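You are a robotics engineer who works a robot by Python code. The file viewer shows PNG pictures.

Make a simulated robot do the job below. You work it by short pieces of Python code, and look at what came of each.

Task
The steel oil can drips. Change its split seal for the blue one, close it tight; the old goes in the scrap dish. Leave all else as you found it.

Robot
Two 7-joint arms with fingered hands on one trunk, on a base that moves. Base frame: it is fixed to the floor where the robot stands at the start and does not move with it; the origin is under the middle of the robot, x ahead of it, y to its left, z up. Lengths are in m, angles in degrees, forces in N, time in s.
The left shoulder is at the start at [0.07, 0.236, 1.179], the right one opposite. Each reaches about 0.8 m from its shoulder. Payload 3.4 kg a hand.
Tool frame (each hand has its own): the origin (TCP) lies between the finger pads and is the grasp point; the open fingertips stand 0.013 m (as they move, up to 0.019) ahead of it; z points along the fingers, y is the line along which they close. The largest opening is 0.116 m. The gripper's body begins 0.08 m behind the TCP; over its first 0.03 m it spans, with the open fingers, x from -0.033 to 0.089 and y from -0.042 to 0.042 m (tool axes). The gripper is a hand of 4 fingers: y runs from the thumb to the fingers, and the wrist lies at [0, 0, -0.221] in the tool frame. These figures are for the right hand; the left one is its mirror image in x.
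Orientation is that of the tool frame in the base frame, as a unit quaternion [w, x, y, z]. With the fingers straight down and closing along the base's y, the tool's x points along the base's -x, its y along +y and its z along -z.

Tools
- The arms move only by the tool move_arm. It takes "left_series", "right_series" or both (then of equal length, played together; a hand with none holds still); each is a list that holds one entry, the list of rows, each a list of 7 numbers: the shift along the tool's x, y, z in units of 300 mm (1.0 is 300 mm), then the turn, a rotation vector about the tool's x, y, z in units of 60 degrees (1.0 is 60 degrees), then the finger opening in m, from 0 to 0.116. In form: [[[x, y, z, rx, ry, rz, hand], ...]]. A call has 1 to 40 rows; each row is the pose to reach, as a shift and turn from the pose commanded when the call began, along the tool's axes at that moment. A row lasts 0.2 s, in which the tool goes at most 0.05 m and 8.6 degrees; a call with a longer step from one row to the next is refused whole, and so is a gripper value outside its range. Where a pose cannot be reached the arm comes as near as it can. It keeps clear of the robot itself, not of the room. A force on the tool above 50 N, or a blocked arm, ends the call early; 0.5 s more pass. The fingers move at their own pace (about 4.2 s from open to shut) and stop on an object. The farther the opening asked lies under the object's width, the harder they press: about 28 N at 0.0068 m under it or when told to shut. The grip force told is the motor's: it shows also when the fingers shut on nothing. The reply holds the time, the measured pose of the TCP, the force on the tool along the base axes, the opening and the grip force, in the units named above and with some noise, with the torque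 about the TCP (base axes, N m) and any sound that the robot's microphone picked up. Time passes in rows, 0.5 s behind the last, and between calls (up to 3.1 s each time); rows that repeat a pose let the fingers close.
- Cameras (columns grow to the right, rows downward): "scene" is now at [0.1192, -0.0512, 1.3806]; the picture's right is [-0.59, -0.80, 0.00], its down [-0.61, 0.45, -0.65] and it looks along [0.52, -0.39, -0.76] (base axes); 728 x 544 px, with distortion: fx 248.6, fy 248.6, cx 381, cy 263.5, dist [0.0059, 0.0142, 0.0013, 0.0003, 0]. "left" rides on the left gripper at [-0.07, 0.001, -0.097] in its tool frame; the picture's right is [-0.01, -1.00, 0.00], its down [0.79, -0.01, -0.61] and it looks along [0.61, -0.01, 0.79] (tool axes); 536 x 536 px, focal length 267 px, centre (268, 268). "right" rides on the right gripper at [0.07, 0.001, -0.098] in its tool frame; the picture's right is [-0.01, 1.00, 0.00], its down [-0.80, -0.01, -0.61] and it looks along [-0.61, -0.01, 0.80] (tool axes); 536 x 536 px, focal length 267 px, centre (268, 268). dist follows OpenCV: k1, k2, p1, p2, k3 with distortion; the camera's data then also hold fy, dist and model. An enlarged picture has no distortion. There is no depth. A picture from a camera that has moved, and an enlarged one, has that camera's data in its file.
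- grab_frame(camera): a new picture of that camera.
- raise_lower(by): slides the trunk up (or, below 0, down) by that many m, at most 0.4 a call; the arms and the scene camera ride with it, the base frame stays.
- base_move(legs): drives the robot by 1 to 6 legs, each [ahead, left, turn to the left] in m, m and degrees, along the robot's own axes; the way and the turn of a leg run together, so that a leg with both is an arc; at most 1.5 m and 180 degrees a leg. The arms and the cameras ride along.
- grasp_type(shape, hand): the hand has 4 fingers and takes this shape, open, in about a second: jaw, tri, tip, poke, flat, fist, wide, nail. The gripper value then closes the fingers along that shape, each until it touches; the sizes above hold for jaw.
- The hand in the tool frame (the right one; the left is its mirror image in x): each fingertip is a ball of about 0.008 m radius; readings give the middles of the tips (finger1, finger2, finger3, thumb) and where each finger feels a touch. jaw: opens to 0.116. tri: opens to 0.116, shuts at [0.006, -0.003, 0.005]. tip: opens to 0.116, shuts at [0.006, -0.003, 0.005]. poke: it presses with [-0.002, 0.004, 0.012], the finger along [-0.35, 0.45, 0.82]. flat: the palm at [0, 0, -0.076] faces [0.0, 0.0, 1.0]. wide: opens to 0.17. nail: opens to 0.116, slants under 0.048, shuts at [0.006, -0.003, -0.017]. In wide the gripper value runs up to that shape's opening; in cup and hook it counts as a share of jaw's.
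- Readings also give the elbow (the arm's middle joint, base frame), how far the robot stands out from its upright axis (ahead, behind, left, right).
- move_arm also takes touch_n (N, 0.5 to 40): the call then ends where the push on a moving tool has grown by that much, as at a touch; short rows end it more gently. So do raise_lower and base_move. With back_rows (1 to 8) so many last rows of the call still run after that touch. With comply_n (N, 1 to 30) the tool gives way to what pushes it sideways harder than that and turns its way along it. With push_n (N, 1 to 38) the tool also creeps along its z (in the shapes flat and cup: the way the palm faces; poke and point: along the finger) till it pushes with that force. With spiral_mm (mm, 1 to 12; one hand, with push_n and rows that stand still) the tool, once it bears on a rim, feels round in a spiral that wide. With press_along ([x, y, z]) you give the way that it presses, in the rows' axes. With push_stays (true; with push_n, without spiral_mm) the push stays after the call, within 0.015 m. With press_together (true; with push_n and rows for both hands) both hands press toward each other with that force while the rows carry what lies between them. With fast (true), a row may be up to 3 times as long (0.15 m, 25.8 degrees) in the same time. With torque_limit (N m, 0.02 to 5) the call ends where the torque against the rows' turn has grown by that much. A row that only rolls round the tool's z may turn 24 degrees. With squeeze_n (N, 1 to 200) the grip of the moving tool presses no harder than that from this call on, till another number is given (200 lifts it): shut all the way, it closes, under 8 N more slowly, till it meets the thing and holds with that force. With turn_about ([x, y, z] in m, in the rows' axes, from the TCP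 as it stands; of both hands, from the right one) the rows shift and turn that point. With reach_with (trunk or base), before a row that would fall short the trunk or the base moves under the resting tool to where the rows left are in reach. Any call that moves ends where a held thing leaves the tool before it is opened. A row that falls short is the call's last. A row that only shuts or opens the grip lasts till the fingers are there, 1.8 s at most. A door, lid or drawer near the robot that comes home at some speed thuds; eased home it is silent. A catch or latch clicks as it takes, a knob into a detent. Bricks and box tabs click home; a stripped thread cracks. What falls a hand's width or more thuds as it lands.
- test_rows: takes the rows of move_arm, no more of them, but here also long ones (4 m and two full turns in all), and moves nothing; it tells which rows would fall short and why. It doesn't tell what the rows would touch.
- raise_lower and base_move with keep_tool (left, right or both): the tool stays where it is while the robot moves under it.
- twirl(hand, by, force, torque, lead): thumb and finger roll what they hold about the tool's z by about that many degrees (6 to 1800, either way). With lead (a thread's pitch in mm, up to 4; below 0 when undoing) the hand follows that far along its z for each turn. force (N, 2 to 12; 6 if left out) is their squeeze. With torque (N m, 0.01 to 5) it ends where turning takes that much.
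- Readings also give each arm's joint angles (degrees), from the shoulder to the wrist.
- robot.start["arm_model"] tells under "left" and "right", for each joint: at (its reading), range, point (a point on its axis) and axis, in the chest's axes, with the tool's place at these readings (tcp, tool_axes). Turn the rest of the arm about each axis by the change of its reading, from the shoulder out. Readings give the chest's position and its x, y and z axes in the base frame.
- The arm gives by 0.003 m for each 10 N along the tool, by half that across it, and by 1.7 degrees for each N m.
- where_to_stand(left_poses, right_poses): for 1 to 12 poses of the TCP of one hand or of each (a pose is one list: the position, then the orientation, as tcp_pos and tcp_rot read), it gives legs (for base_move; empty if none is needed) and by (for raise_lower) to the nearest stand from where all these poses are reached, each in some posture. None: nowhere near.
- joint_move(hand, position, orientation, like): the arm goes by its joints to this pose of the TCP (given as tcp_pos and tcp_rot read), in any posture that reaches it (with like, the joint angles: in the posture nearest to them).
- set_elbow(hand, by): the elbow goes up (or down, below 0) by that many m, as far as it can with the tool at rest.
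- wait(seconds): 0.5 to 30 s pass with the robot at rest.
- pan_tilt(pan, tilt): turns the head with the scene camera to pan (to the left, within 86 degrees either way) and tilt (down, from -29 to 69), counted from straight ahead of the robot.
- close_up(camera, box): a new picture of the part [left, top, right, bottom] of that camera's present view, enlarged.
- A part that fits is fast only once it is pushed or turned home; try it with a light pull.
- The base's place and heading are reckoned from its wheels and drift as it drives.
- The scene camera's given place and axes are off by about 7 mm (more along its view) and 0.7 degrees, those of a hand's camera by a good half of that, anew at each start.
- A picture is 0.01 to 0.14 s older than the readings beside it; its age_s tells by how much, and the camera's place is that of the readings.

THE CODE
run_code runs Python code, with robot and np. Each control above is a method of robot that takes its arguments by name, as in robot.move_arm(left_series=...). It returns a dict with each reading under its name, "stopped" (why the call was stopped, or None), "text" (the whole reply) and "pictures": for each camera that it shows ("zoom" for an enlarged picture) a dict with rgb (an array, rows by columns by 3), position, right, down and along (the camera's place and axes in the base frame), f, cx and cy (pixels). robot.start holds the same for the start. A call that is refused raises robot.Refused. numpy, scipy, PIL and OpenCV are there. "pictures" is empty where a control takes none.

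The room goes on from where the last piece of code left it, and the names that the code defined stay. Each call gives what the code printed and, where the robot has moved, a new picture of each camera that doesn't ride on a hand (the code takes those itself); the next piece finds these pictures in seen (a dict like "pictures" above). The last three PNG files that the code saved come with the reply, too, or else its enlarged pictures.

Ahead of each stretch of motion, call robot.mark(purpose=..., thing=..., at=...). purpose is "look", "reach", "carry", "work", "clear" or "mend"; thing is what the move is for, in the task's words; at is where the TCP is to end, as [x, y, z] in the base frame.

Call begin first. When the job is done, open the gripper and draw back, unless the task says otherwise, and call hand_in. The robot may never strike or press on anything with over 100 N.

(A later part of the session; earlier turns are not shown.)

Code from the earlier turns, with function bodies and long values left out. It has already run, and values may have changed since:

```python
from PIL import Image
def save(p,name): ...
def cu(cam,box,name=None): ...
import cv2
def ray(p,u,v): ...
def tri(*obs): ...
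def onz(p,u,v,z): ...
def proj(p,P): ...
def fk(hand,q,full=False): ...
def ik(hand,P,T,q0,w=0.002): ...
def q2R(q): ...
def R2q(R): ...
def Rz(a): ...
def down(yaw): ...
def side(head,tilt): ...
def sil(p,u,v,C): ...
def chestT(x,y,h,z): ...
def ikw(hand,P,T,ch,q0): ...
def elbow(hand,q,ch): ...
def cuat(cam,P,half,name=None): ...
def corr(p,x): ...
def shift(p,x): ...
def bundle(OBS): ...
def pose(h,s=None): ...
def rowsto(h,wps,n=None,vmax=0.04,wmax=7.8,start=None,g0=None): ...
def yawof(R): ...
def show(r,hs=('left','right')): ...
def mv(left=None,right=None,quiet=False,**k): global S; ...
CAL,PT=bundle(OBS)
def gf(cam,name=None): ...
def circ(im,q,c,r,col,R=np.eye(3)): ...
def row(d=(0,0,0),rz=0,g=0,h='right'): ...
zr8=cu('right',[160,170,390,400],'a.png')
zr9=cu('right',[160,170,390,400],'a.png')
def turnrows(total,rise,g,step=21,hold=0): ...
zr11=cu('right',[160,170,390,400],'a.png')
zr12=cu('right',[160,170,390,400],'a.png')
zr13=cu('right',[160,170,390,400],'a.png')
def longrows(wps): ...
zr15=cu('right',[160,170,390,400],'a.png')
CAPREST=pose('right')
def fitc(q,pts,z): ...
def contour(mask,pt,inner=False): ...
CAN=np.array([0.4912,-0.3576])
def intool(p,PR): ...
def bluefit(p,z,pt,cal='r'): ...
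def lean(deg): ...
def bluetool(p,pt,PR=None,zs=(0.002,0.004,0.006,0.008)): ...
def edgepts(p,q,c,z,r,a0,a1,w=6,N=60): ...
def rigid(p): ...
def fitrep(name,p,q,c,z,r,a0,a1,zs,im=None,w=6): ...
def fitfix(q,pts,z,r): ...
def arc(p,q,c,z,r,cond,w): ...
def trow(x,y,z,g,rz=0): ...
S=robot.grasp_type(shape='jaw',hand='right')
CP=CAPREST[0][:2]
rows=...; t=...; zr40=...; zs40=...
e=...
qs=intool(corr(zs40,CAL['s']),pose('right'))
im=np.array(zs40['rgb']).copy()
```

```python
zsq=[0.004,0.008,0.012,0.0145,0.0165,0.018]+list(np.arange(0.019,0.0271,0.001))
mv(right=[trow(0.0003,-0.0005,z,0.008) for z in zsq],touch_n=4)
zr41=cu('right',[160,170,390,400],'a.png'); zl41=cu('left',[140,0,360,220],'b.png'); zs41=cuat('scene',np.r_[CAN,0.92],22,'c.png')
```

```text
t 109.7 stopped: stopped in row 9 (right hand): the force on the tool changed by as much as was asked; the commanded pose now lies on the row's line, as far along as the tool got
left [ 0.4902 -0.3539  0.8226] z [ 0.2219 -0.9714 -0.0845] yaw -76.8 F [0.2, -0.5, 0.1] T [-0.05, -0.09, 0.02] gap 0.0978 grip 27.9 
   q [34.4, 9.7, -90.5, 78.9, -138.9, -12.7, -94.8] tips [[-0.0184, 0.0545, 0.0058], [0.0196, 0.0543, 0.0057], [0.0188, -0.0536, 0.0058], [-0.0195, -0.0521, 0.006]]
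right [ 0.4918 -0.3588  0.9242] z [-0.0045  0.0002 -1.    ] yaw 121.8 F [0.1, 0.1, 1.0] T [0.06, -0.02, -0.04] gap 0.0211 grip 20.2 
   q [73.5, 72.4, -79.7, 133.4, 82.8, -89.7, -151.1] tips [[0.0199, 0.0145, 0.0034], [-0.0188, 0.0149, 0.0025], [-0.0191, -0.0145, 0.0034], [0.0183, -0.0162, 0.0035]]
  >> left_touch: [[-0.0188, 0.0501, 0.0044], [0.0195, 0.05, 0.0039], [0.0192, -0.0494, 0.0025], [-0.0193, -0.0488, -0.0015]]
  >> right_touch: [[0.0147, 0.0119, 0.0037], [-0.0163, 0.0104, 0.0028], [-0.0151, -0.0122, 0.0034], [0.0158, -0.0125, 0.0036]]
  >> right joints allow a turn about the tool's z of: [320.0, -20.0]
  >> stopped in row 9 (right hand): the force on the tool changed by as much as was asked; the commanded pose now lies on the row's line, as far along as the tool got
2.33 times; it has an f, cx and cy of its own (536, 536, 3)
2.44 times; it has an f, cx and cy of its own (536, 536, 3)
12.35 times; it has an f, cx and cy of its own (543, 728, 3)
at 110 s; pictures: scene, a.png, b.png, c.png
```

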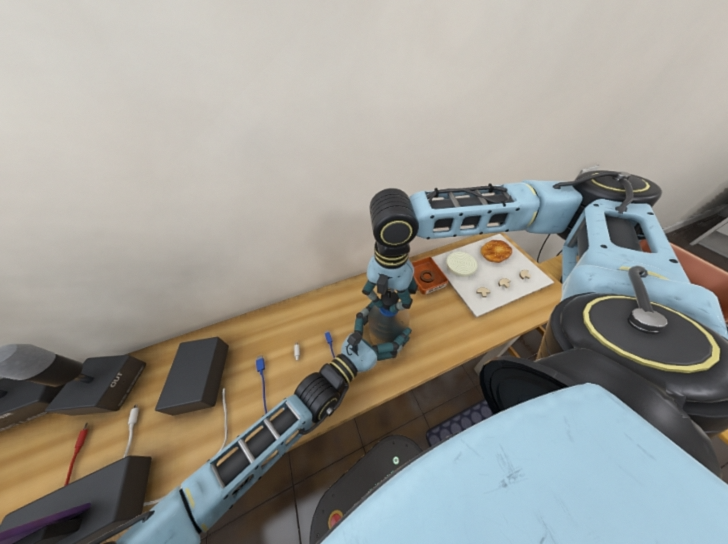

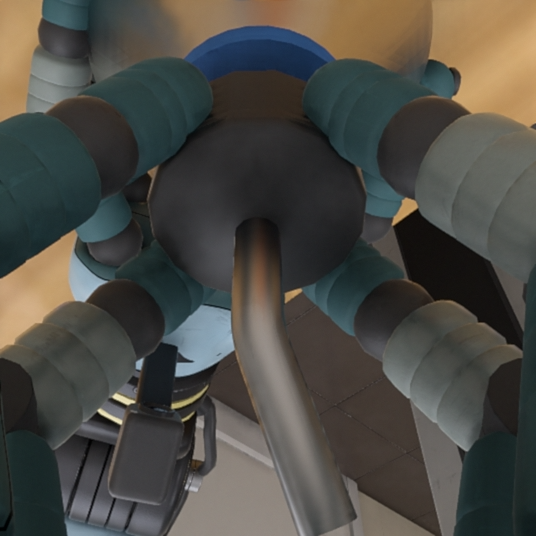

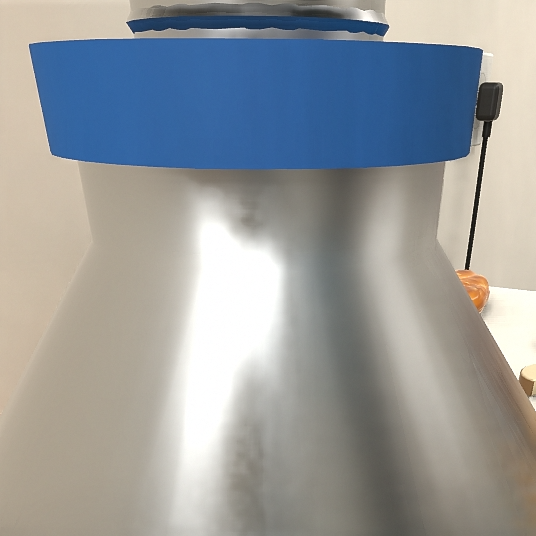

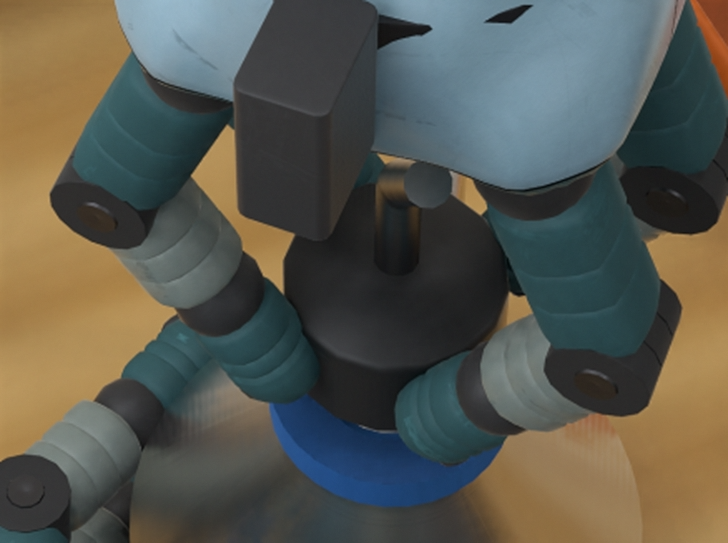

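```python
q=rigid(zr41)
e=edgepts(zr41,q,(0.001,-0.0012),0.034,0.0227,-45,45,4)
for z in (0.032,0.034,0.036): print(z,fitfix(q,e,z,0.0227))
# cap's own bottom edge in the tool frame
for nm,p in [('now',zr41),('13',zr13),('9',zr9)]:
    qq=rigid(p); ec=edgepts(p,qq,(0.0006,-0.0012),0.0155,0.0198,-22,22,4); print(nm,fitfix(qq,ec,0.0155,0.0198))
qs=intool(corr(zs41,CAL['s']),pose('right')); im=np.array(zs41['rgb']).copy()
e1=arc(zs41,qs,(0.0005,-0.001),0.0155,0.0198,lambda u,v:325<u<392 and v>400,8)
e2=arc(zs41,qs,(0.0005,-0.001),0.034,0.0225,lambda u,v:v>465,8)
for e in (e1,e2):
    for u,v in e: cv2.circle(im,(int(round(u)),int(round(v))),1,(255,0,0),-1)
Image.fromarray(im).save('b.png')
print('cap',fitfix(qs,np.vstack([e1,[[284,290]]*8,[[507,285]]*8][:0] or np.zeros((0,2))]) if False else e1,0.0155,0.0198))
for z in (0.032,0.034,0.036): print('ring',z,fitfix(qs,e2,z,0.0225))
print([sil(qs,u,v,np.zeros(2)) for u,v in [(283.5,280),(508,275),(269,400)]])
```

```text
Traceback (most recent call last):
  File "code64", line 13
    print('cap',fitfix(qs,np.vstack([e1,[[284,290]]*8,[[507,285]]*8][:0] or np.zeros((0,2))]) if False else e1,0.0155,0.0198))
                                                                                           ^
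SyntaxError: closing parenthesis ']' does not match opening parenthesis '('
at 110 s; pictures: none, as the robot has not moved
```

```python
q=rigid(zr41)
e=edgepts(zr41,q,(0.001,-0.0012),0.034,0.0227,-45,45,4)
for z in (0.032,0.034,0.036): print(z,fitfix(q,e,z,0.0227))
for nm,p in [('now',zr41),('13',zr13),('9',zr9)]:
    qq=rigid(p); ec=edgepts(p,qq,(0.0006,-0.0012),0.0155,0.0198,-22,22,4); print(nm,fitfix(qq,ec,0.0155,0.0198))
qs=intool(corr(zs41,CAL['s']),pose('right')); im=np.array(zs41['rgb']).copy()
e1=arc(zs41,qs,(0.0005,-0.001),0.0155,0.0198,lambda u,v:325<u<392 and v>400,8)
e2=arc(zs41,qs,(0.0005,-0.001),0.034,0.0225,lambda u,v:v>465,8)
for e in (e1,e2):
    for u,v in e: cv2.circle(im,(int(round(u)),int(round(v))),1,(255,0,0),-1)
Image.fromarray(im).save('b.png')
print('cap',fitfix(qs,e1,0.0155,0.0198))
for z in (0.032,0.034,0.036): print('ring',z,fitfix(qs,e2,z,0.0225))
print([sil(qs,u,v,np.zeros(2)) for u,v in [(283.5,280),(508,275),(269,400)]])
```

```text
0.032 (array([ 0.9 , -1.18]), np.float64(0.07))
0.034 (array([ 0.23, -1.18]), np.float64(0.05))
0.036 (array([-0.43, -1.18]), np.float64(0.04))
now (array([ 1.08, -1.61]), np.float64(0.14))
13 (array([ 0.86, -0.96]), np.float64(0.13))
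9 (array([ 0.93, -1.47]), np.float64(0.24))
cap (array([ 1.54, -1.52]), np.float64(0.26))
ring 0.032 (array([-1.46, -0.05]), np.float64(0.05))
ring 0.034 (array([-0.42, -0.4 ]), np.float64(0.04))
ring 0.036 (array([ 0.61, -0.75]), np.float64(0.04))
[(-0.02, -0.0058), (0.0192, -0.01), (-0.023, 0.034)]
at 110 s; pictures: b.png
```

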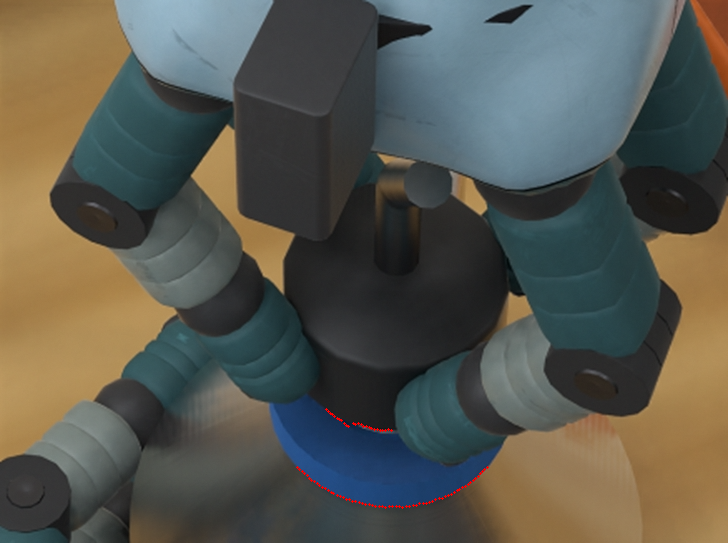

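```python
mv(right=[trow(-0.0008,0.0002,-0.0003,0.008),trow(-0.0014,0.0004,-0.0003,0.008)]+[trow(-0.0014,0.0004,z,0.008) for z in np.arange(0.0005,0.0076,0.001)],touch_n=5)
def capcheck():
    p=cu('right',[160,170,390,400],'a.png'); zs_=cuat('scene',np.r_[CAN,0.92],22,'c.png'); cu('left',[140,0,360,220],'b.png')
    z=S['right_tcp_pos'][2]-0.889; q=rigid(p); e=edgepts(p,q,(0.001,-0.0012),z,0.0227,-35,35,5); print(z,fitfix(q,e,z,0.0227),e[:,1].min())
    return p,zs_
zr42,zs42=capcheck()
```

```text
t 112.4 stopped: stopped in row 10 (right hand): the force on the tool changed by as much as was asked; the commanded pose now lies on the row's line, as far along as the tool got
left [ 0.4901 -0.3538  0.8226] z [ 0.22   -0.972  -0.0825] yaw -76.7 F [-0.1, 1.0, 0.3] T [-0.05, -0.05, -0.02] gap 0.0978 grip 27.7 
   q [34.5, 9.7, -90.6, 78.9, -138.8, -12.8, -94.7] tips [[-0.0184, 0.0545, 0.0058], [0.0196, 0.0543, 0.0057], [0.0188, -0.0536, 0.0058], [-0.0195, -0.0521, 0.006]]
right [ 0.4897 -0.3561  0.9186] z [-0.0045  0.0002 -1.    ] yaw 121.7 F [-0.5, -0.4, 0.9] T [0.02, 0.0, -0.05] gap 0.0208 grip 19.9 
   q [72.7, 72.1, -80.1, 133.4, 81.7, -89.1, -150.8] tips [[0.0199, 0.0145, 0.0034], [-0.0188, 0.0149, 0.0025], [-0.0191, -0.0145, 0.0034], [0.0183, -0.0162, 0.0035]]
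  >> left_touch: [[-0.0182, 0.0503, 0.0032], [0.0188, 0.0498, 0.0038], [0.0188, -0.049, 0.0015], [-0.0191, -0.0493, -0.0014]]
  >> right_touch: [[0.0151, 0.0127, 0.0036], [-0.0157, 0.0116, 0.0028], [-0.0149, -0.0123, 0.0022], [0.0156, -0.0132, 0.0029]]
  >> right joints allow a turn about the tool's z of: [320.0, -20.0]
  >> stopped in row 10 (right hand): the force on the tool changed by as much as was asked; the commanded pose now lies on the row's line, as far along as the tool got
2.33 times; it has an f, cx and cy of its own (536, 536, 3)
12.36 times; it has an f, cx and cy of its own (543, 728, 3)
2.44 times; it has an f, cx and cy of its own (536, 536, 3)
0.02959999999999996 (array([ 0.92, -1.58]), np.float64(0.04)) 29.42112408930235
at 112 s; pictures: scene, a.png, c.png, b.png
```

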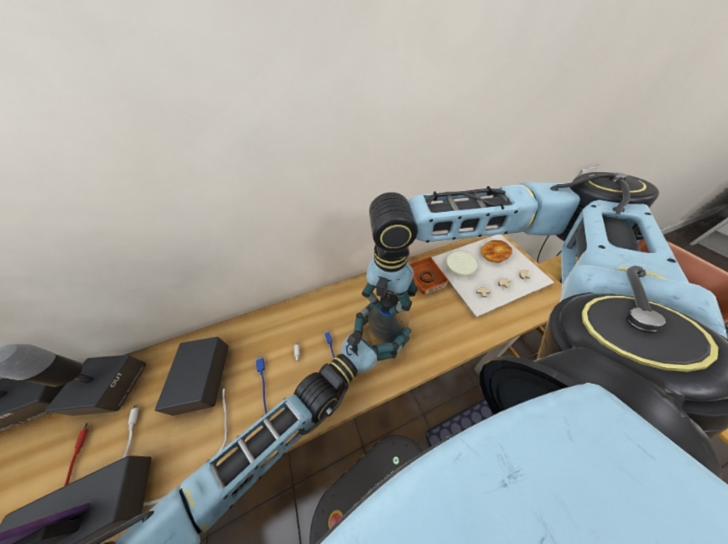

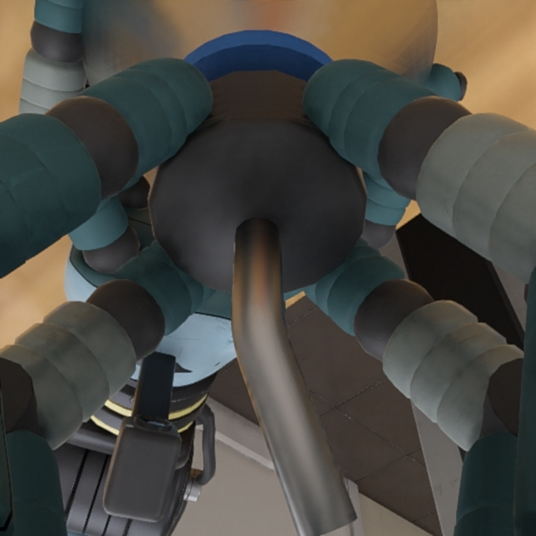

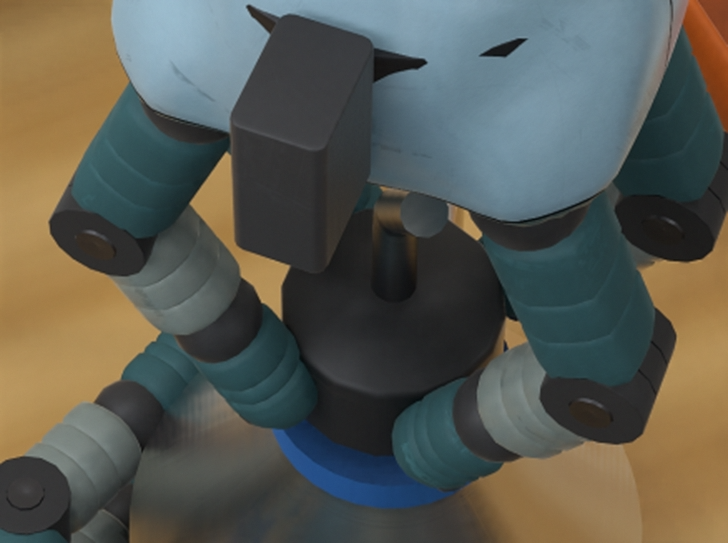

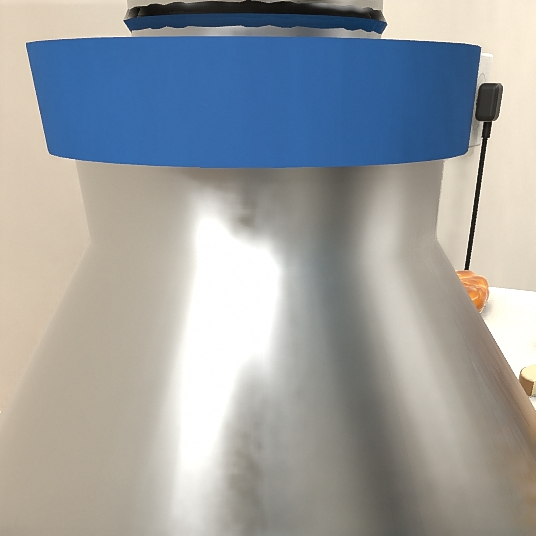

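```python
robot.mark(purpose='work',thing='cap of the oil can',at=[0.4905,-0.357,0.913])
rows=[[0,0,r[2]+0.001/0.3]+r[3:] for r in turnrows(-305,-0.0026,0.008,hold=1)]
t=robot.test_rows(right_series=[rows])['text']; print(t,len(rows))
if t.startswith('every'):
    mv(right=rows,torque_limit=0.5)
    zr43,zs43=capcheck()
```

```text
every row is in reach
right fingertips at the last pose, as now bent (base frame): [[0.508, -0.373, 0.912], [0.47, -0.371, 0.912], [0.472, -0.341, 0.912], [0.51, -0.342, 0.912]] 17
t 116.4 stopped: None
left [ 0.4899 -0.3536  0.8225] z [ 0.221  -0.9717 -0.0831] yaw -78.8 F [-0.1, 1.2, -0.3] T [-0.04, -0.12, -0.03] gap 0.0978 grip 27.9 
   q [34.5, 9.8, -90.6, 79.0, -138.9, -12.8, -94.8] tips [[-0.0184, 0.0545, 0.0058], [0.0196, 0.0543, 0.0057], [0.0188, -0.0536, 0.0058], [-0.0195, -0.0521, 0.006]]
right [ 0.4895 -0.3572  0.9159] z [-0.004   0.0001 -1.    ] yaw 176.8 F [0.3, -3.5, 2.5] T [-0.02, 0.01, 0.03] gap 0.0209 grip 19.9 
   q [64.1, 71.6, -71.6, 133.5, 79.8, -91.0, 153.6] tips [[0.0199, 0.0145, 0.0034], [-0.0188, 0.0149, 0.0025], [-0.0191, -0.0145, 0.0034], [0.0183, -0.0162, 0.0035]]
  >> left_touch: [[-0.0192, 0.0493, 0.0031], [0.0194, 0.0492, 0.0041], [0.0189, -0.0495, 0.0023], [-0.0193, -0.0495, -0.0008]]
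  >> right_touch: [[0.0158, 0.0115, 0.0032], [-0.0161, 0.012, 0.0028], [-0.0148, -0.0117, 0.0027], [0.0153, -0.0129, 0.0027]]
  >> right joints allow a turn about the tool's z of: [20.0, -320.0]
2.33 times; it has an f, cx and cy of its own (536, 536, 3)
12.36 times; it has an f, cx and cy of its own (543, 728, 3)
2.44 times; it has an f, cx and cy of its own (536, 536, 3)
0.026900000000000035 (array([ 0.94, -1.37]), np.float64(0.06)) 33.54040959718122
at 116 s; pictures: scene, a.png, c.png, b.png
```

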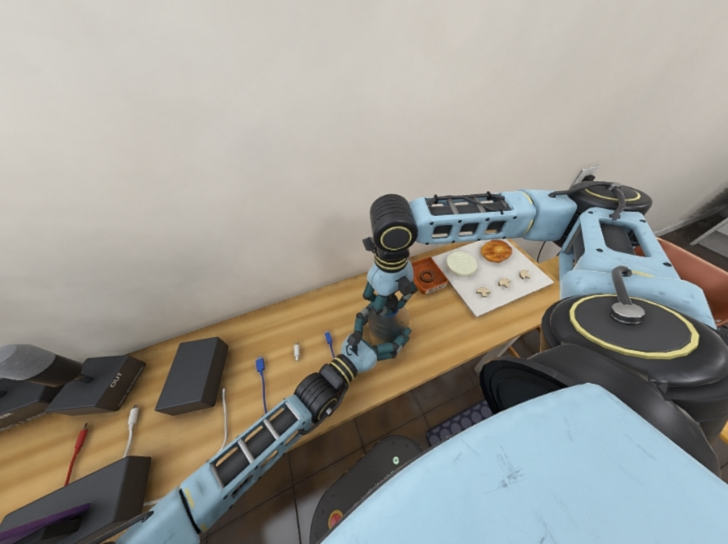

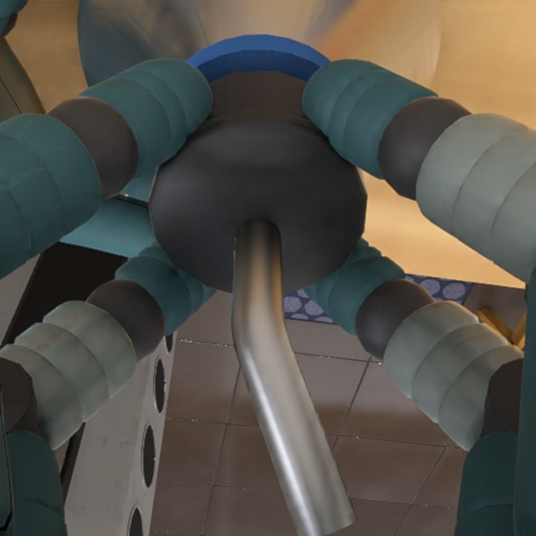

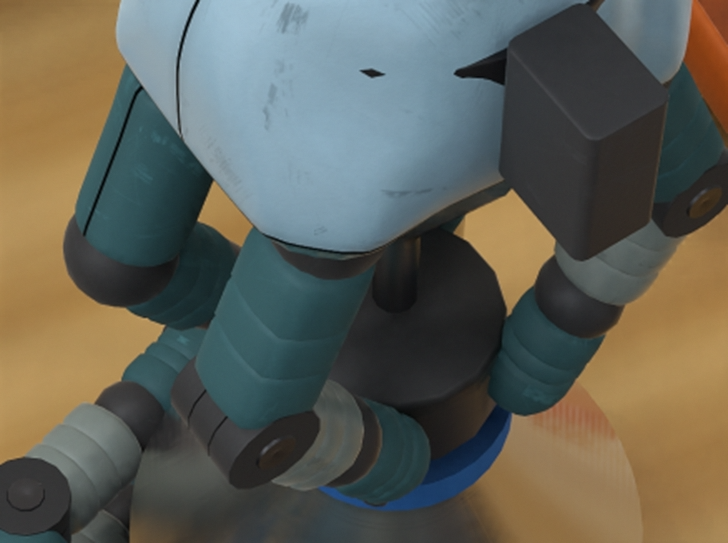

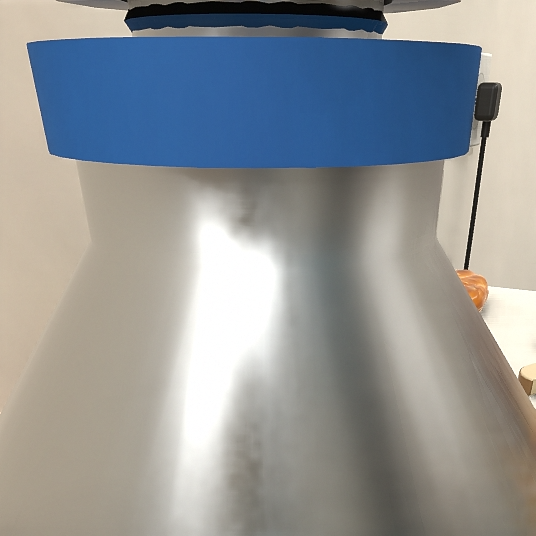

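```python
def regrip(back,d=(0,0,0),sq=20):
    o=row(d)[:3]
    rows=[[0,0,0,0,0,0,0.038]]+[o+r[3:] for r in turnrows(back,0.0,0.038,step=23)]
    rows+=[rows[-1][:6]+[0.008]]*2
    t=robot.test_rows(right_series=[rows])['text']; assert t.startswith('every'),t
    mv(right=rows,squeeze_n=sq,quiet=True); show(S,('right',))
    return S['stopped'] is None and 0.014<S['right_finger_gap']<0.026
if regrip(300,(0.0003,-0.0006,0.0012)):
    mv(right=turnrows(-300,-0.0028,0.008,hold=1),torque_limit=0.5)
zr44,zs44=capcheck()
```

```text
t 122.3 stopped: None
right [ 0.4899 -0.3572  0.9157] z [-0.0068  0.0042 -1.    ] yaw 116.9 F [1.4, -0.4, 1.1] T [0.02, 0.02, 0.03] gap 0.0175 grip 13.8 
   q [70.3, 72.2, -78.1, 133.3, 81.2, -89.1, -146.2] tips [[0.0181, 0.016, 0.004], [-0.0188, 0.016, 0.0042], [-0.0194, -0.0155, 0.0042], [0.0185, -0.0148, 0.005]]
  >> left_mean force: [-1.85, 0.51, 0.32]
  >> left_touch: [[-0.0188, 0.0504, 0.0042], [0.018, 0.0498, 0.0042], [0.0194, -0.0486, 0.0024], [-0.0182, -0.0484, -0.001]]
  >> right_mean force: [1.45, 0.36, 0.05]
  >> right_touch: [[0.0147, 0.0115, 0.004], [-0.0147, 0.0117, 0.0047], [-0.0155, -0.0117, 0.0038], [0.0158, -0.0125, 0.0045]]
  >> right joints allow a turn about the tool's z of: [320.0, -20.0]
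t 126.3 stopped: None
left [ 0.49   -0.3537  0.8226] z [ 0.2219 -0.9714 -0.0845] yaw -76.8 F [-2.6, 0.1, 0.3] T [-0.05, -0.06, -0.03] gap 0.0978 grip 28.3 
   q [34.4, 9.8, -90.5, 79.1, -138.8, -12.6, -94.9] tips [[-0.0184, 0.0545, 0.0058], [0.0196, 0.0543, 0.0057], [0.0188, -0.0536, 0.0058], [-0.0183, -0.0525, 0.0054]]
right [ 0.4899 -0.3578  0.9135] z [-0.0041 -0.0039 -1.    ] yaw 176.8 F [2.6, 0.3, -1.6] T [-0.06, 0.05, 0.03] gap 0.0182 grip 20.0 
   q [63.3, 71.4, -71.3, 133.4, 79.3, -91.0, 153.7] tips [[0.0194, 0.0152, 0.0041], [-0.0188, 0.016, 0.0042], [-0.0194, -0.0155, 0.0042], [0.0185, -0.0148, 0.005]]
  >> left_touch: [[-0.0191, 0.05, 0.004], [0.0198, 0.0498, 0.0039], [0.0192, -0.0493, 0.0024], [-0.0181, -0.0486, -0.0013]]
  >> right_touch: [[0.014, 0.0119, 0.0048], [-0.0152, 0.0114, 0.0043], [-0.0157, -0.0124, 0.0042], [0.0159, -0.0117, 0.0038]]
  >> right joints allow a turn about the tool's z of: [20.0, -320.0]
2.33 times; it has an f, cx and cy of its own (536, 536, 3)
12.35 times; it has an f, cx and cy of its own (543, 728, 3)
2.44 times; it has an f, cx and cy of its own (536, 536, 3)
0.024499999999999966 (array([ 0.5 , -1.18]), np.float64(0.05)) 40.46090046363868
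at 126 s; pictures: scene, a.png, c.png, b.png
```

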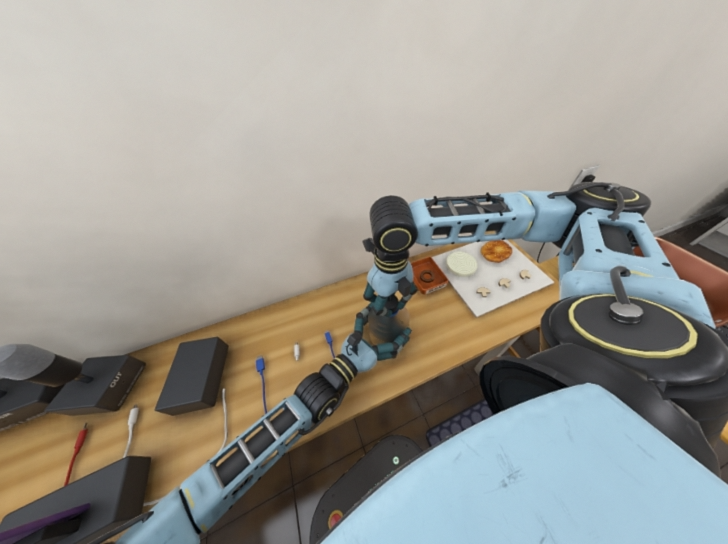

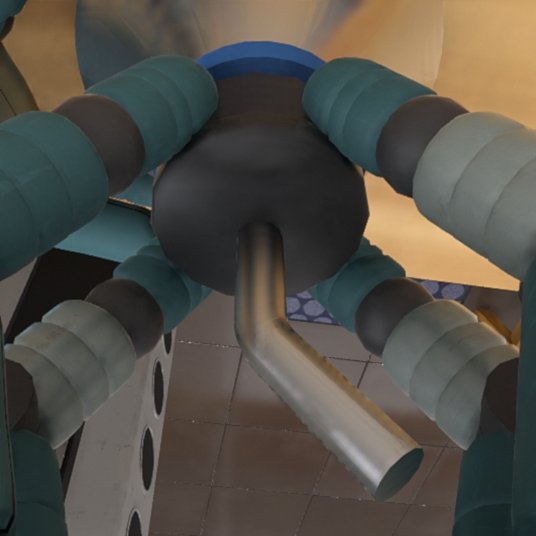

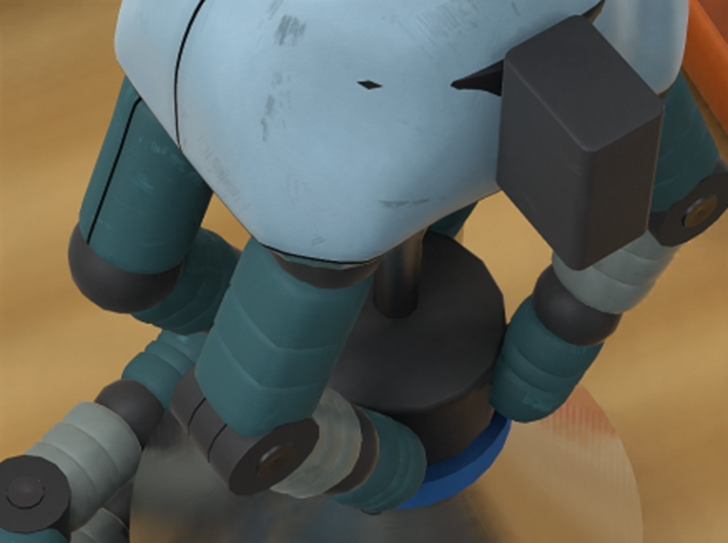

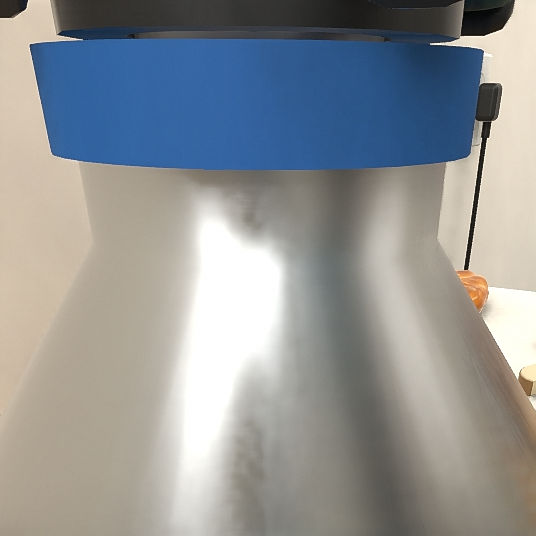

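```python
if regrip(220,(0.0006,0,0),28):
    angs=[8,22,38,54,66]+list(np.arange(74,200,5.0))
    mv(right=[[0,0,min(0.001,0.003*a/360)/0.3,0,0,a/60,0.008] for a in angs],torque_limit=0.5)
zr45,zs45=capcheck(); pr45=gf('right','c.png')
```

```text
t 131.4 stopped: None
right [ 0.4905 -0.3576  0.9123] z [-0.0051  0.0025 -1.    ] yaw 36.8 F [-0.8, 1.2, 0.4] T [0.06, 0.0, -0.03] gap 0.0214 grip 20.0 
   q [68.8, 72.2, -77.2, 133.2, 80.4, -88.9, -66.4] tips [[0.019, 0.0166, 0.0045], [-0.0185, 0.0145, 0.0038], [-0.0189, -0.0169, 0.0038], [0.0194, -0.0148, 0.0029]]
  >> left_mean force: [0.08, -0.83, 0.22]
  >> left_touch: [[-0.0191, 0.0498, 0.003], [0.0193, 0.05, 0.0037], [0.0179, -0.0483, 0.0021], [-0.0187, -0.049, -0.0016]]
  >> right_mean force: [-0.14, 1.09, 0.06]
  >> right_touch: [[0.0163, 0.0127, 0.0039], [-0.015, 0.0126, 0.0034], [-0.0155, -0.0128, 0.0047], [0.0163, -0.0119, 0.0028]]
  >> right joints allow a turn about the tool's z of: [240.0, -100.0]
t 136.3 stopped: stopped in row 21 (right hand): the torque grew by the amount asked; the commanded pose is now the measured one
left [ 0.4877 -0.3546  0.8226] z [ 0.1976 -0.9766 -0.0854] yaw -78.2 F [0.6, 0.1, -0.2] T [-0.03, -0.07, -0.24] gap 0.0978 grip 28.0 
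   q [36.6, 9.8, -92.6, 78.8, -138.6, -13.5, -93.0] tips [[-0.0184, 0.0545, 0.0058], [0.0196, 0.0543, 0.0057], [0.0188, -0.0536, 0.0058], [-0.0187, -0.0528, 0.0063]]
right [ 0.4897 -0.3585  0.9109] z [-0.0024  0.0032 -1.    ] yaw -105.8 F [-1.3, -0.1, 0.0] T [0.01, 0.0, 0.23] gap 0.0215 grip 27.9 
   q [63.8, 72.0, -72.2, 133.4, 79.3, -89.9, 76.0] tips [[0.0193, 0.0142, 0.003], [-0.0193, 0.0155, 0.0031], [-0.0191, -0.0152, 0.0032], [0.0192, -0.0151, 0.003]]
  >> left_touch: [[-0.0181, 0.0501, 0.0029], [0.0193, 0.0495, 0.0039], [0.0196, -0.0491, 0.0027], [-0.0191, -0.0489, -0.0007]]
  >> right_touch: [[0.0158, 0.011, 0.0031], [-0.0146, 0.0117, 0.003], [-0.0163, -0.0117, 0.0042], [0.0168, -0.0122, 0.0028]]
  >> right joints allow a turn about the tool's z of: [90.0, -250.0]
  >> stopped in row 21 (right hand): the torque grew by the amount asked; the commanded pose is now the measured one
2.33 times; it has an f, cx and cy of its own (536, 536, 3)
12.35 times; it has an f, cx and cy of its own (543, 728, 3)
2.44 times; it has an f, cx and cy of its own (536, 536, 3)
0.02190000000000003 (array([ 0.44, -1.62]), np.float64(0.08)) 45.38678149598242
at 136 s; pictures: scene, a.png, b.png, c.png
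```

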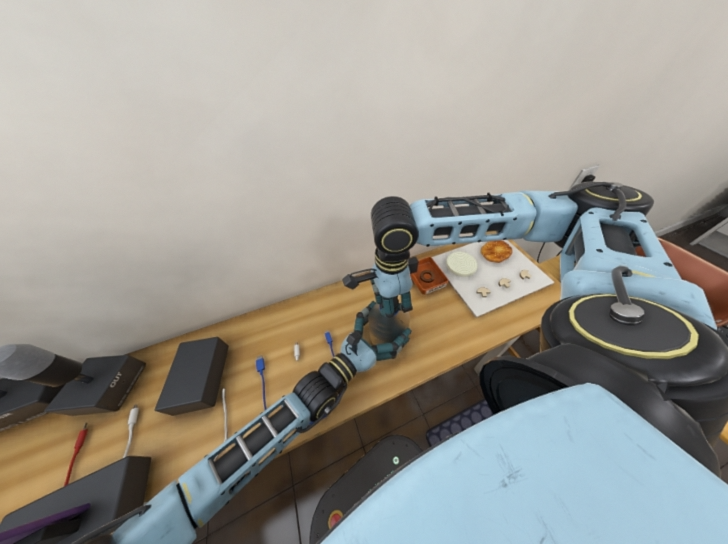

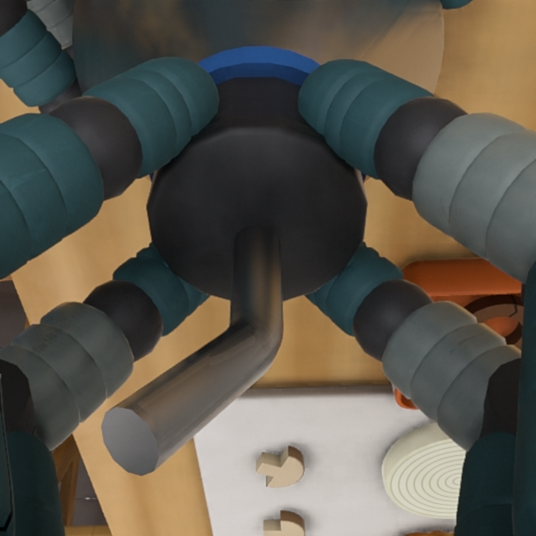

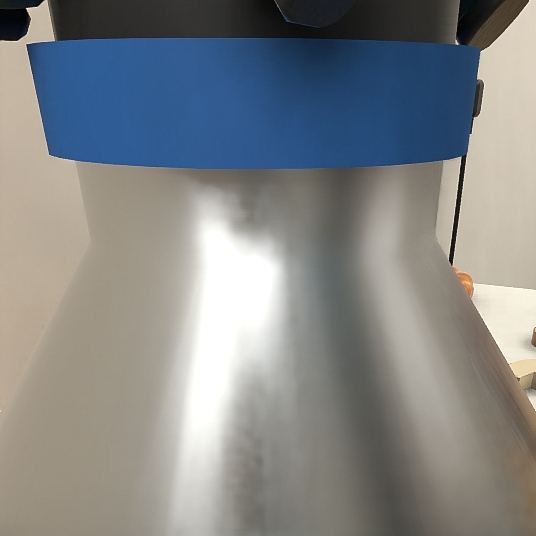

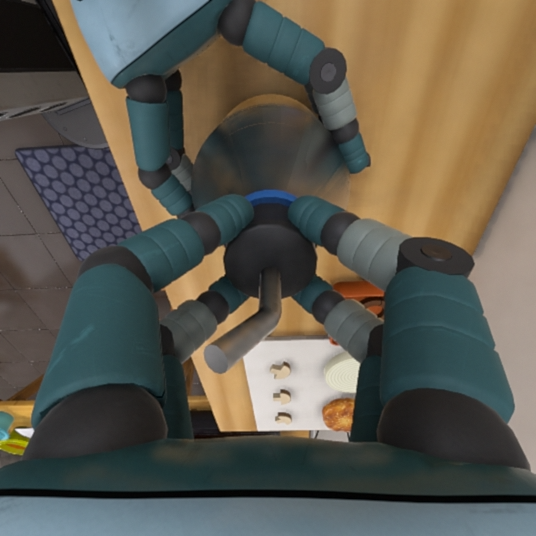

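```python
zsA=cuat('scene',np.r_[CAN,0.88],40)
mv(right=[[0,0,0,0,0,a/60,0.008] for a in np.arange(1.5,15.1,1.5)],torque_limit=0.6)
zr46,zs46=capcheck(); pr46=gf('right','c.png')
```

```text
6.80 times; it has an f, cx and cy of its own (543, 728, 3)
t 139.8 stopped: stopped in row 8 (right hand): the torque grew by the amount asked; the commanded pose is now the measured one
left [ 0.4876 -0.3545  0.8227] z [ 0.1677 -0.9818 -0.0895] yaw -78.1 F [2.7, 0.4, -0.4] T [-0.05, -0.09, -0.46] gap 0.0978 grip 28.3 
   q [39.7, 9.5, -95.7, 77.9, -138.5, -15.2, -89.9] tips [[-0.0184, 0.0545, 0.0058], [0.0196, 0.0543, 0.0057], [0.0188, -0.0536, 0.0058], [-0.0187, -0.0528, 0.0063]]
right [ 0.4897 -0.3586  0.9109] z [ 0.  0. -1.] yaw -114.1 F [-1.9, 1.3, 0.1] T [0.03, 0.02, 0.5] gap 0.0218 grip 27.8 
   q [63.2, 71.9, -71.7, 133.4, 79.1, -90.1, 84.3] tips [[0.019, 0.0136, 0.0024], [-0.0193, 0.0155, 0.0031], [-0.0189, -0.0145, 0.0025], [0.0192, -0.0151, 0.003]]
  >> left_touch: [[-0.0187, 0.0504, 0.0028], [0.0188, 0.0499, 0.0031], [0.0189, -0.0491, 0.0019], [-0.0185, -0.0498, -0.0004]]
  >> right_touch: [[0.0165, 0.0116, 0.0038], [-0.0151, 0.0124, 0.003], [-0.0156, -0.0126, 0.0026], [0.0154, -0.0115, 0.0032]]
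  >> right joints allow a turn about the tool's z of: [80.0, -250.0]
  >> stopped in row 8 (right hand): the torque grew by the amount asked; the commanded pose is now the measured one
2.33 times; it has an f, cx and cy of its own (536, 536, 3)
12.36 times; it has an f, cx and cy of its own (543, 728, 3)
2.44 times; it has an f, cx and cy of its own (536, 536, 3)
0.02190000000000003 (array([ 0.37, -1.7 ]), np.float64(0.13)) 45.44691003129215
at 140 s; pictures: scene, a.png, b.png, c.png
```

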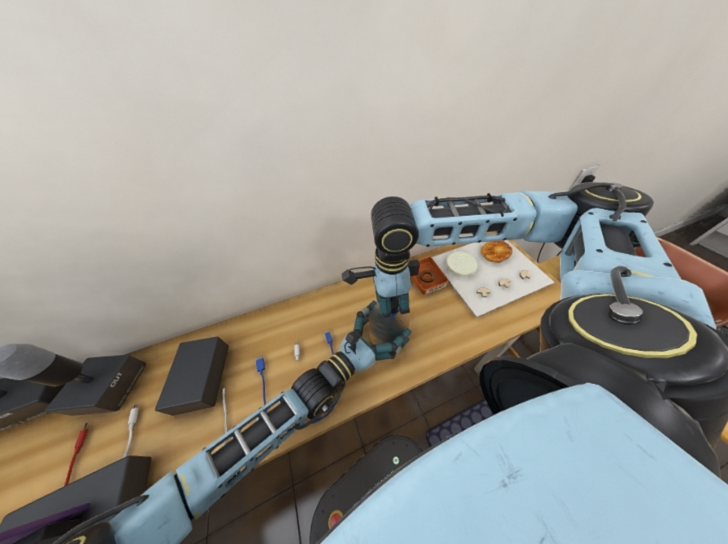

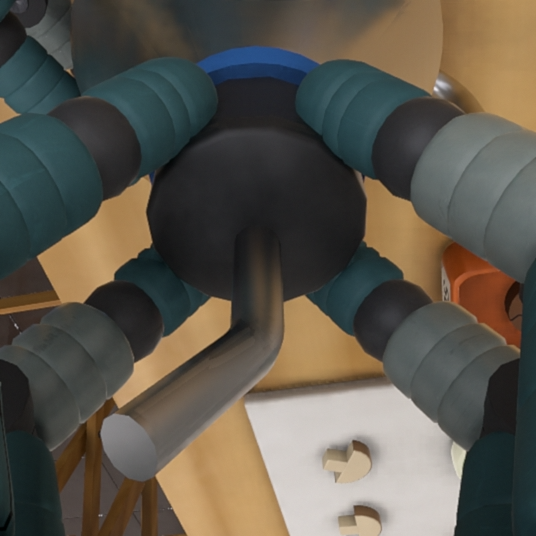

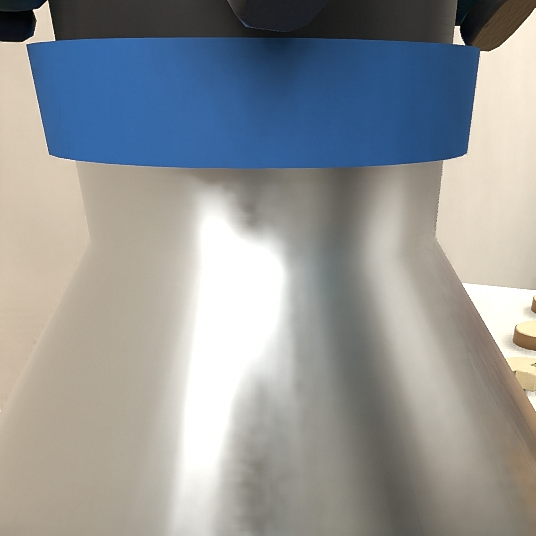

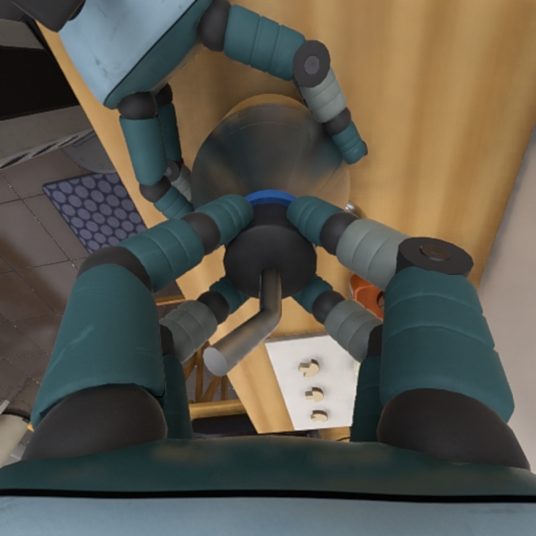

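```python
def spout(p,uv,yaw,dz):
    X=onz(rigid(p),*uv,dz)-np.array([0.0009,-0.0014,0]); W=down(yaw)@X; return round(np.degrees(np.arctan2(W[1],W[0])),1),round(np.hypot(*X[:2]),4)
for dz in (-0.054,-0.055,-0.056): print(spout(zr8,(168,515),-177.8,dz),spout(zr45,(131,439),-105.8,dz-0.0022),spout(zr46,(130,446),-114.1,dz-0.0022))
zsB=cuat('scene',np.r_[CAN,0.88],40,'b.png'); save(zsA,'a.png')
```

```text
(np.float64(141.1), np.float64(0.0183)) (np.float64(138.3), np.float64(0.0157)) (np.float64(135.0), np.float64(0.0154))
(np.float64(137.6), np.float64(0.0168)) (np.float64(133.0), np.float64(0.0161)) (np.float64(129.3), np.float64(0.0157))
(np.float64(133.4), np.float64(0.0153)) (np.float64(127.9), np.float64(0.0166)) (np.float64(123.9), np.float64(0.0161))
6.80 times; it has an f, cx and cy of its own (543, 728, 3)
at 140 s; pictures: b.png, a.png
```

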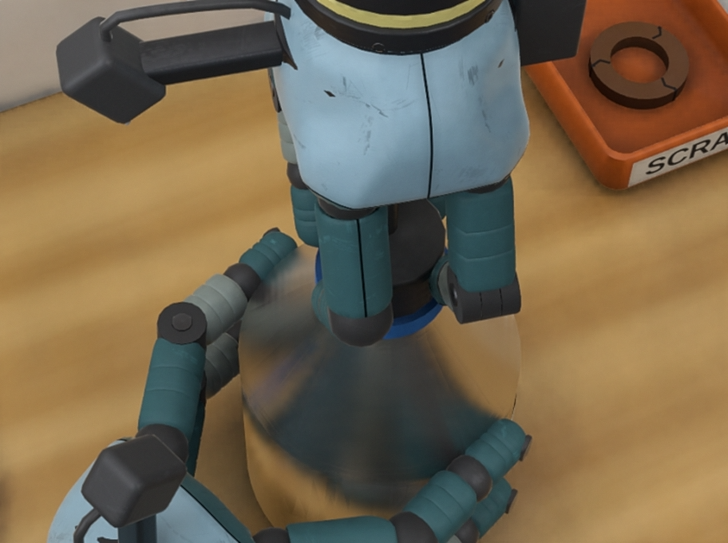

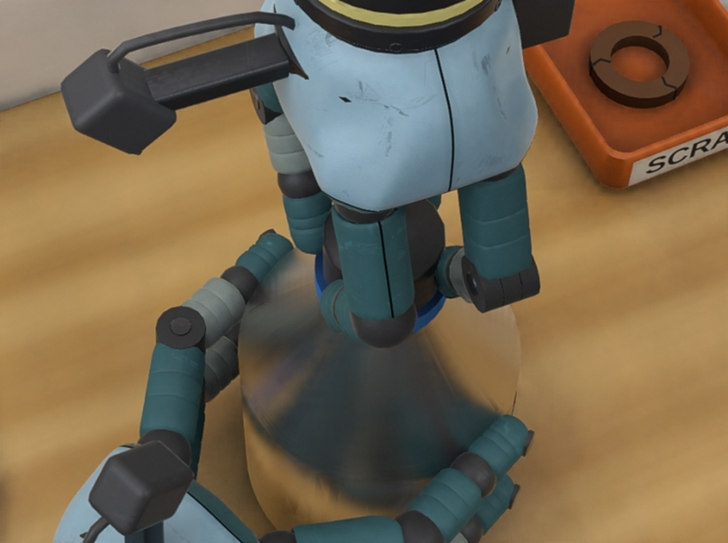

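```python
robot.mark(purpose='clear',thing='steel oil can',at=[0.44,-0.46,1.04])
mv(right=[[0,0,0,0,0,0,0.045]],quiet=True); print(S['stopped'])
P,R=pose('right'); PL,RLn=pose('left')
Rrows=rowsto('right',[(P+[0,0,0.03],R,0.058),(P+[0,0,0.095],R,0.065),([0.44,-0.46,1.04],down(-80),0.08)],g0=0.045,vmax=0.02)
Lrows=[[0,0,0,0,0,0,0.116]]*5+rowsto('left',[(PL-RLn[:,2]*0.07,RLn,0.116),(PL-RLn[:,2]*0.14+[0,0,0.04],RLn,0.116)],g0=0.116,n=len(Rrows)-5)
t=robot.test_rows(left_series=[Lrows],right_series=[Rrows])['text']; print(t,len(Rrows))
if t.startswith('every'):
    mv(left=Lrows,right=Rrows)
    zsC=cuat('scene',[0.52,-0.42,0.85],55,'a.png'); zlC=cuat('left',np.r_[CAN,0.90],70,'b.png'); gf('left','c.png')
```

```text
None
every row is in reach
left fingertips at the last pose, as now bent (base frame): [[0.517, -0.214, 0.893], [0.517, -0.211, 0.855], [0.41, -0.231, 0.855], [0.411, -0.234, 0.893]]
right fingertips at the last pose, as now bent (base frame): [[0.468, -0.435, 1.035], [0.475, -0.473, 1.035], [0.414, -0.483, 1.036], [0.407, -0.446, 1.036]] 14
t 145.1 stopped: None
left [ 0.4621 -0.2169  0.8749] z [ 0.1844 -0.9788 -0.0886] yaw -76.9 F [-0.1, -1.0, -0.5] T [-0.03, 0.02, -0.01] gap 0.1155 grip 0.0 
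   q [40.0, 41.2, -94.0, 111.4, -137.8, -12.5, -92.6] tips [[-0.0191, 0.0658, 0.0049], [0.0188, 0.0656, 0.0047], [0.0196, -0.0659, 0.0047], [-0.0196, -0.0659, 0.0036]]
right [ 0.4411 -0.459   1.0399] z [-0.0026 -0.0031 -1.    ] yaw -79.9 F [0.1, -0.2, -0.5] T [-0.01, -0.01, -0.02] gap 0.0787 grip 0.2 
   q [73.1, 99.2, -55.2, 137.3, 105.2, -100.3, 30.3] tips [[0.0193, 0.0486, 0.0045], [-0.0186, 0.0472, 0.0053], [-0.0187, -0.0482, 0.0036], [0.0191, -0.0482, 0.004]]
  >> left joints allow a turn about the tool's z of: [100.0, -290.0]
  >> right joints allow a turn about the tool's z of: [140.0, -200.0]
4.94 times; it has an f, cx and cy of its own (543, 728, 3)
3.83 times; it has an f, cx and cy of its own (536, 536, 3)
at 145 s; pictures: scene, a.png, b.png, c.png
```

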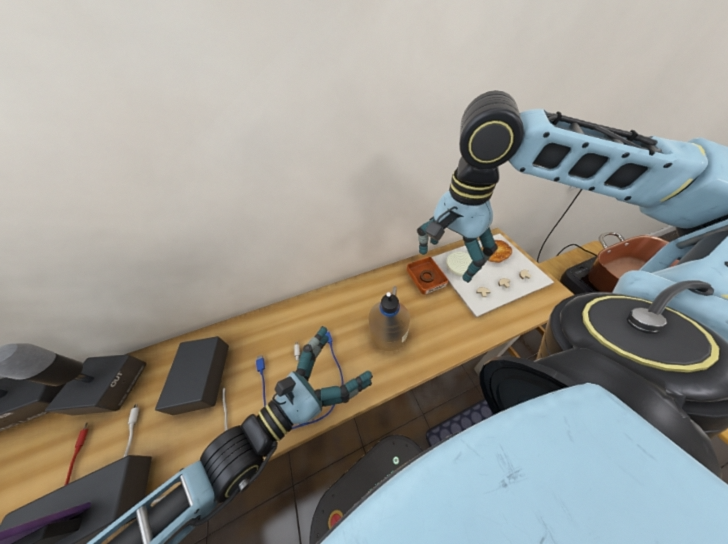

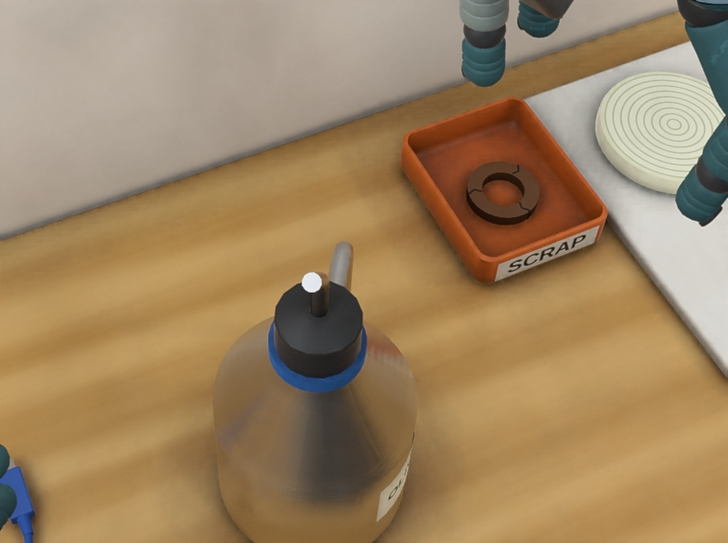

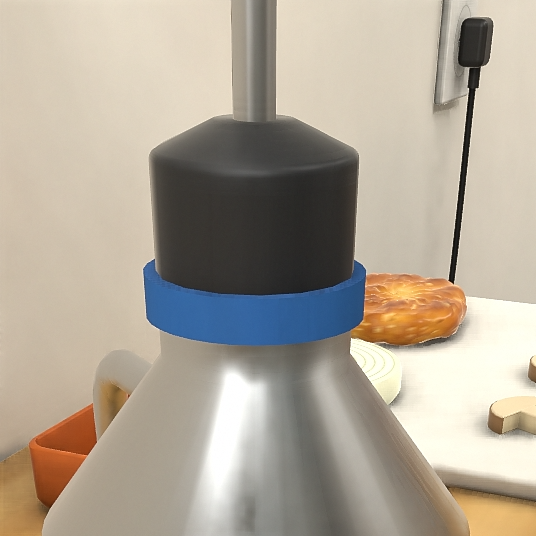

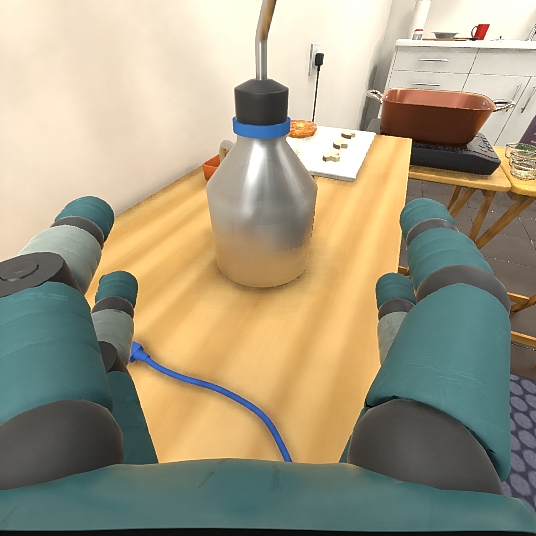

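Request:
hand_in()

```text
Handed in.
```

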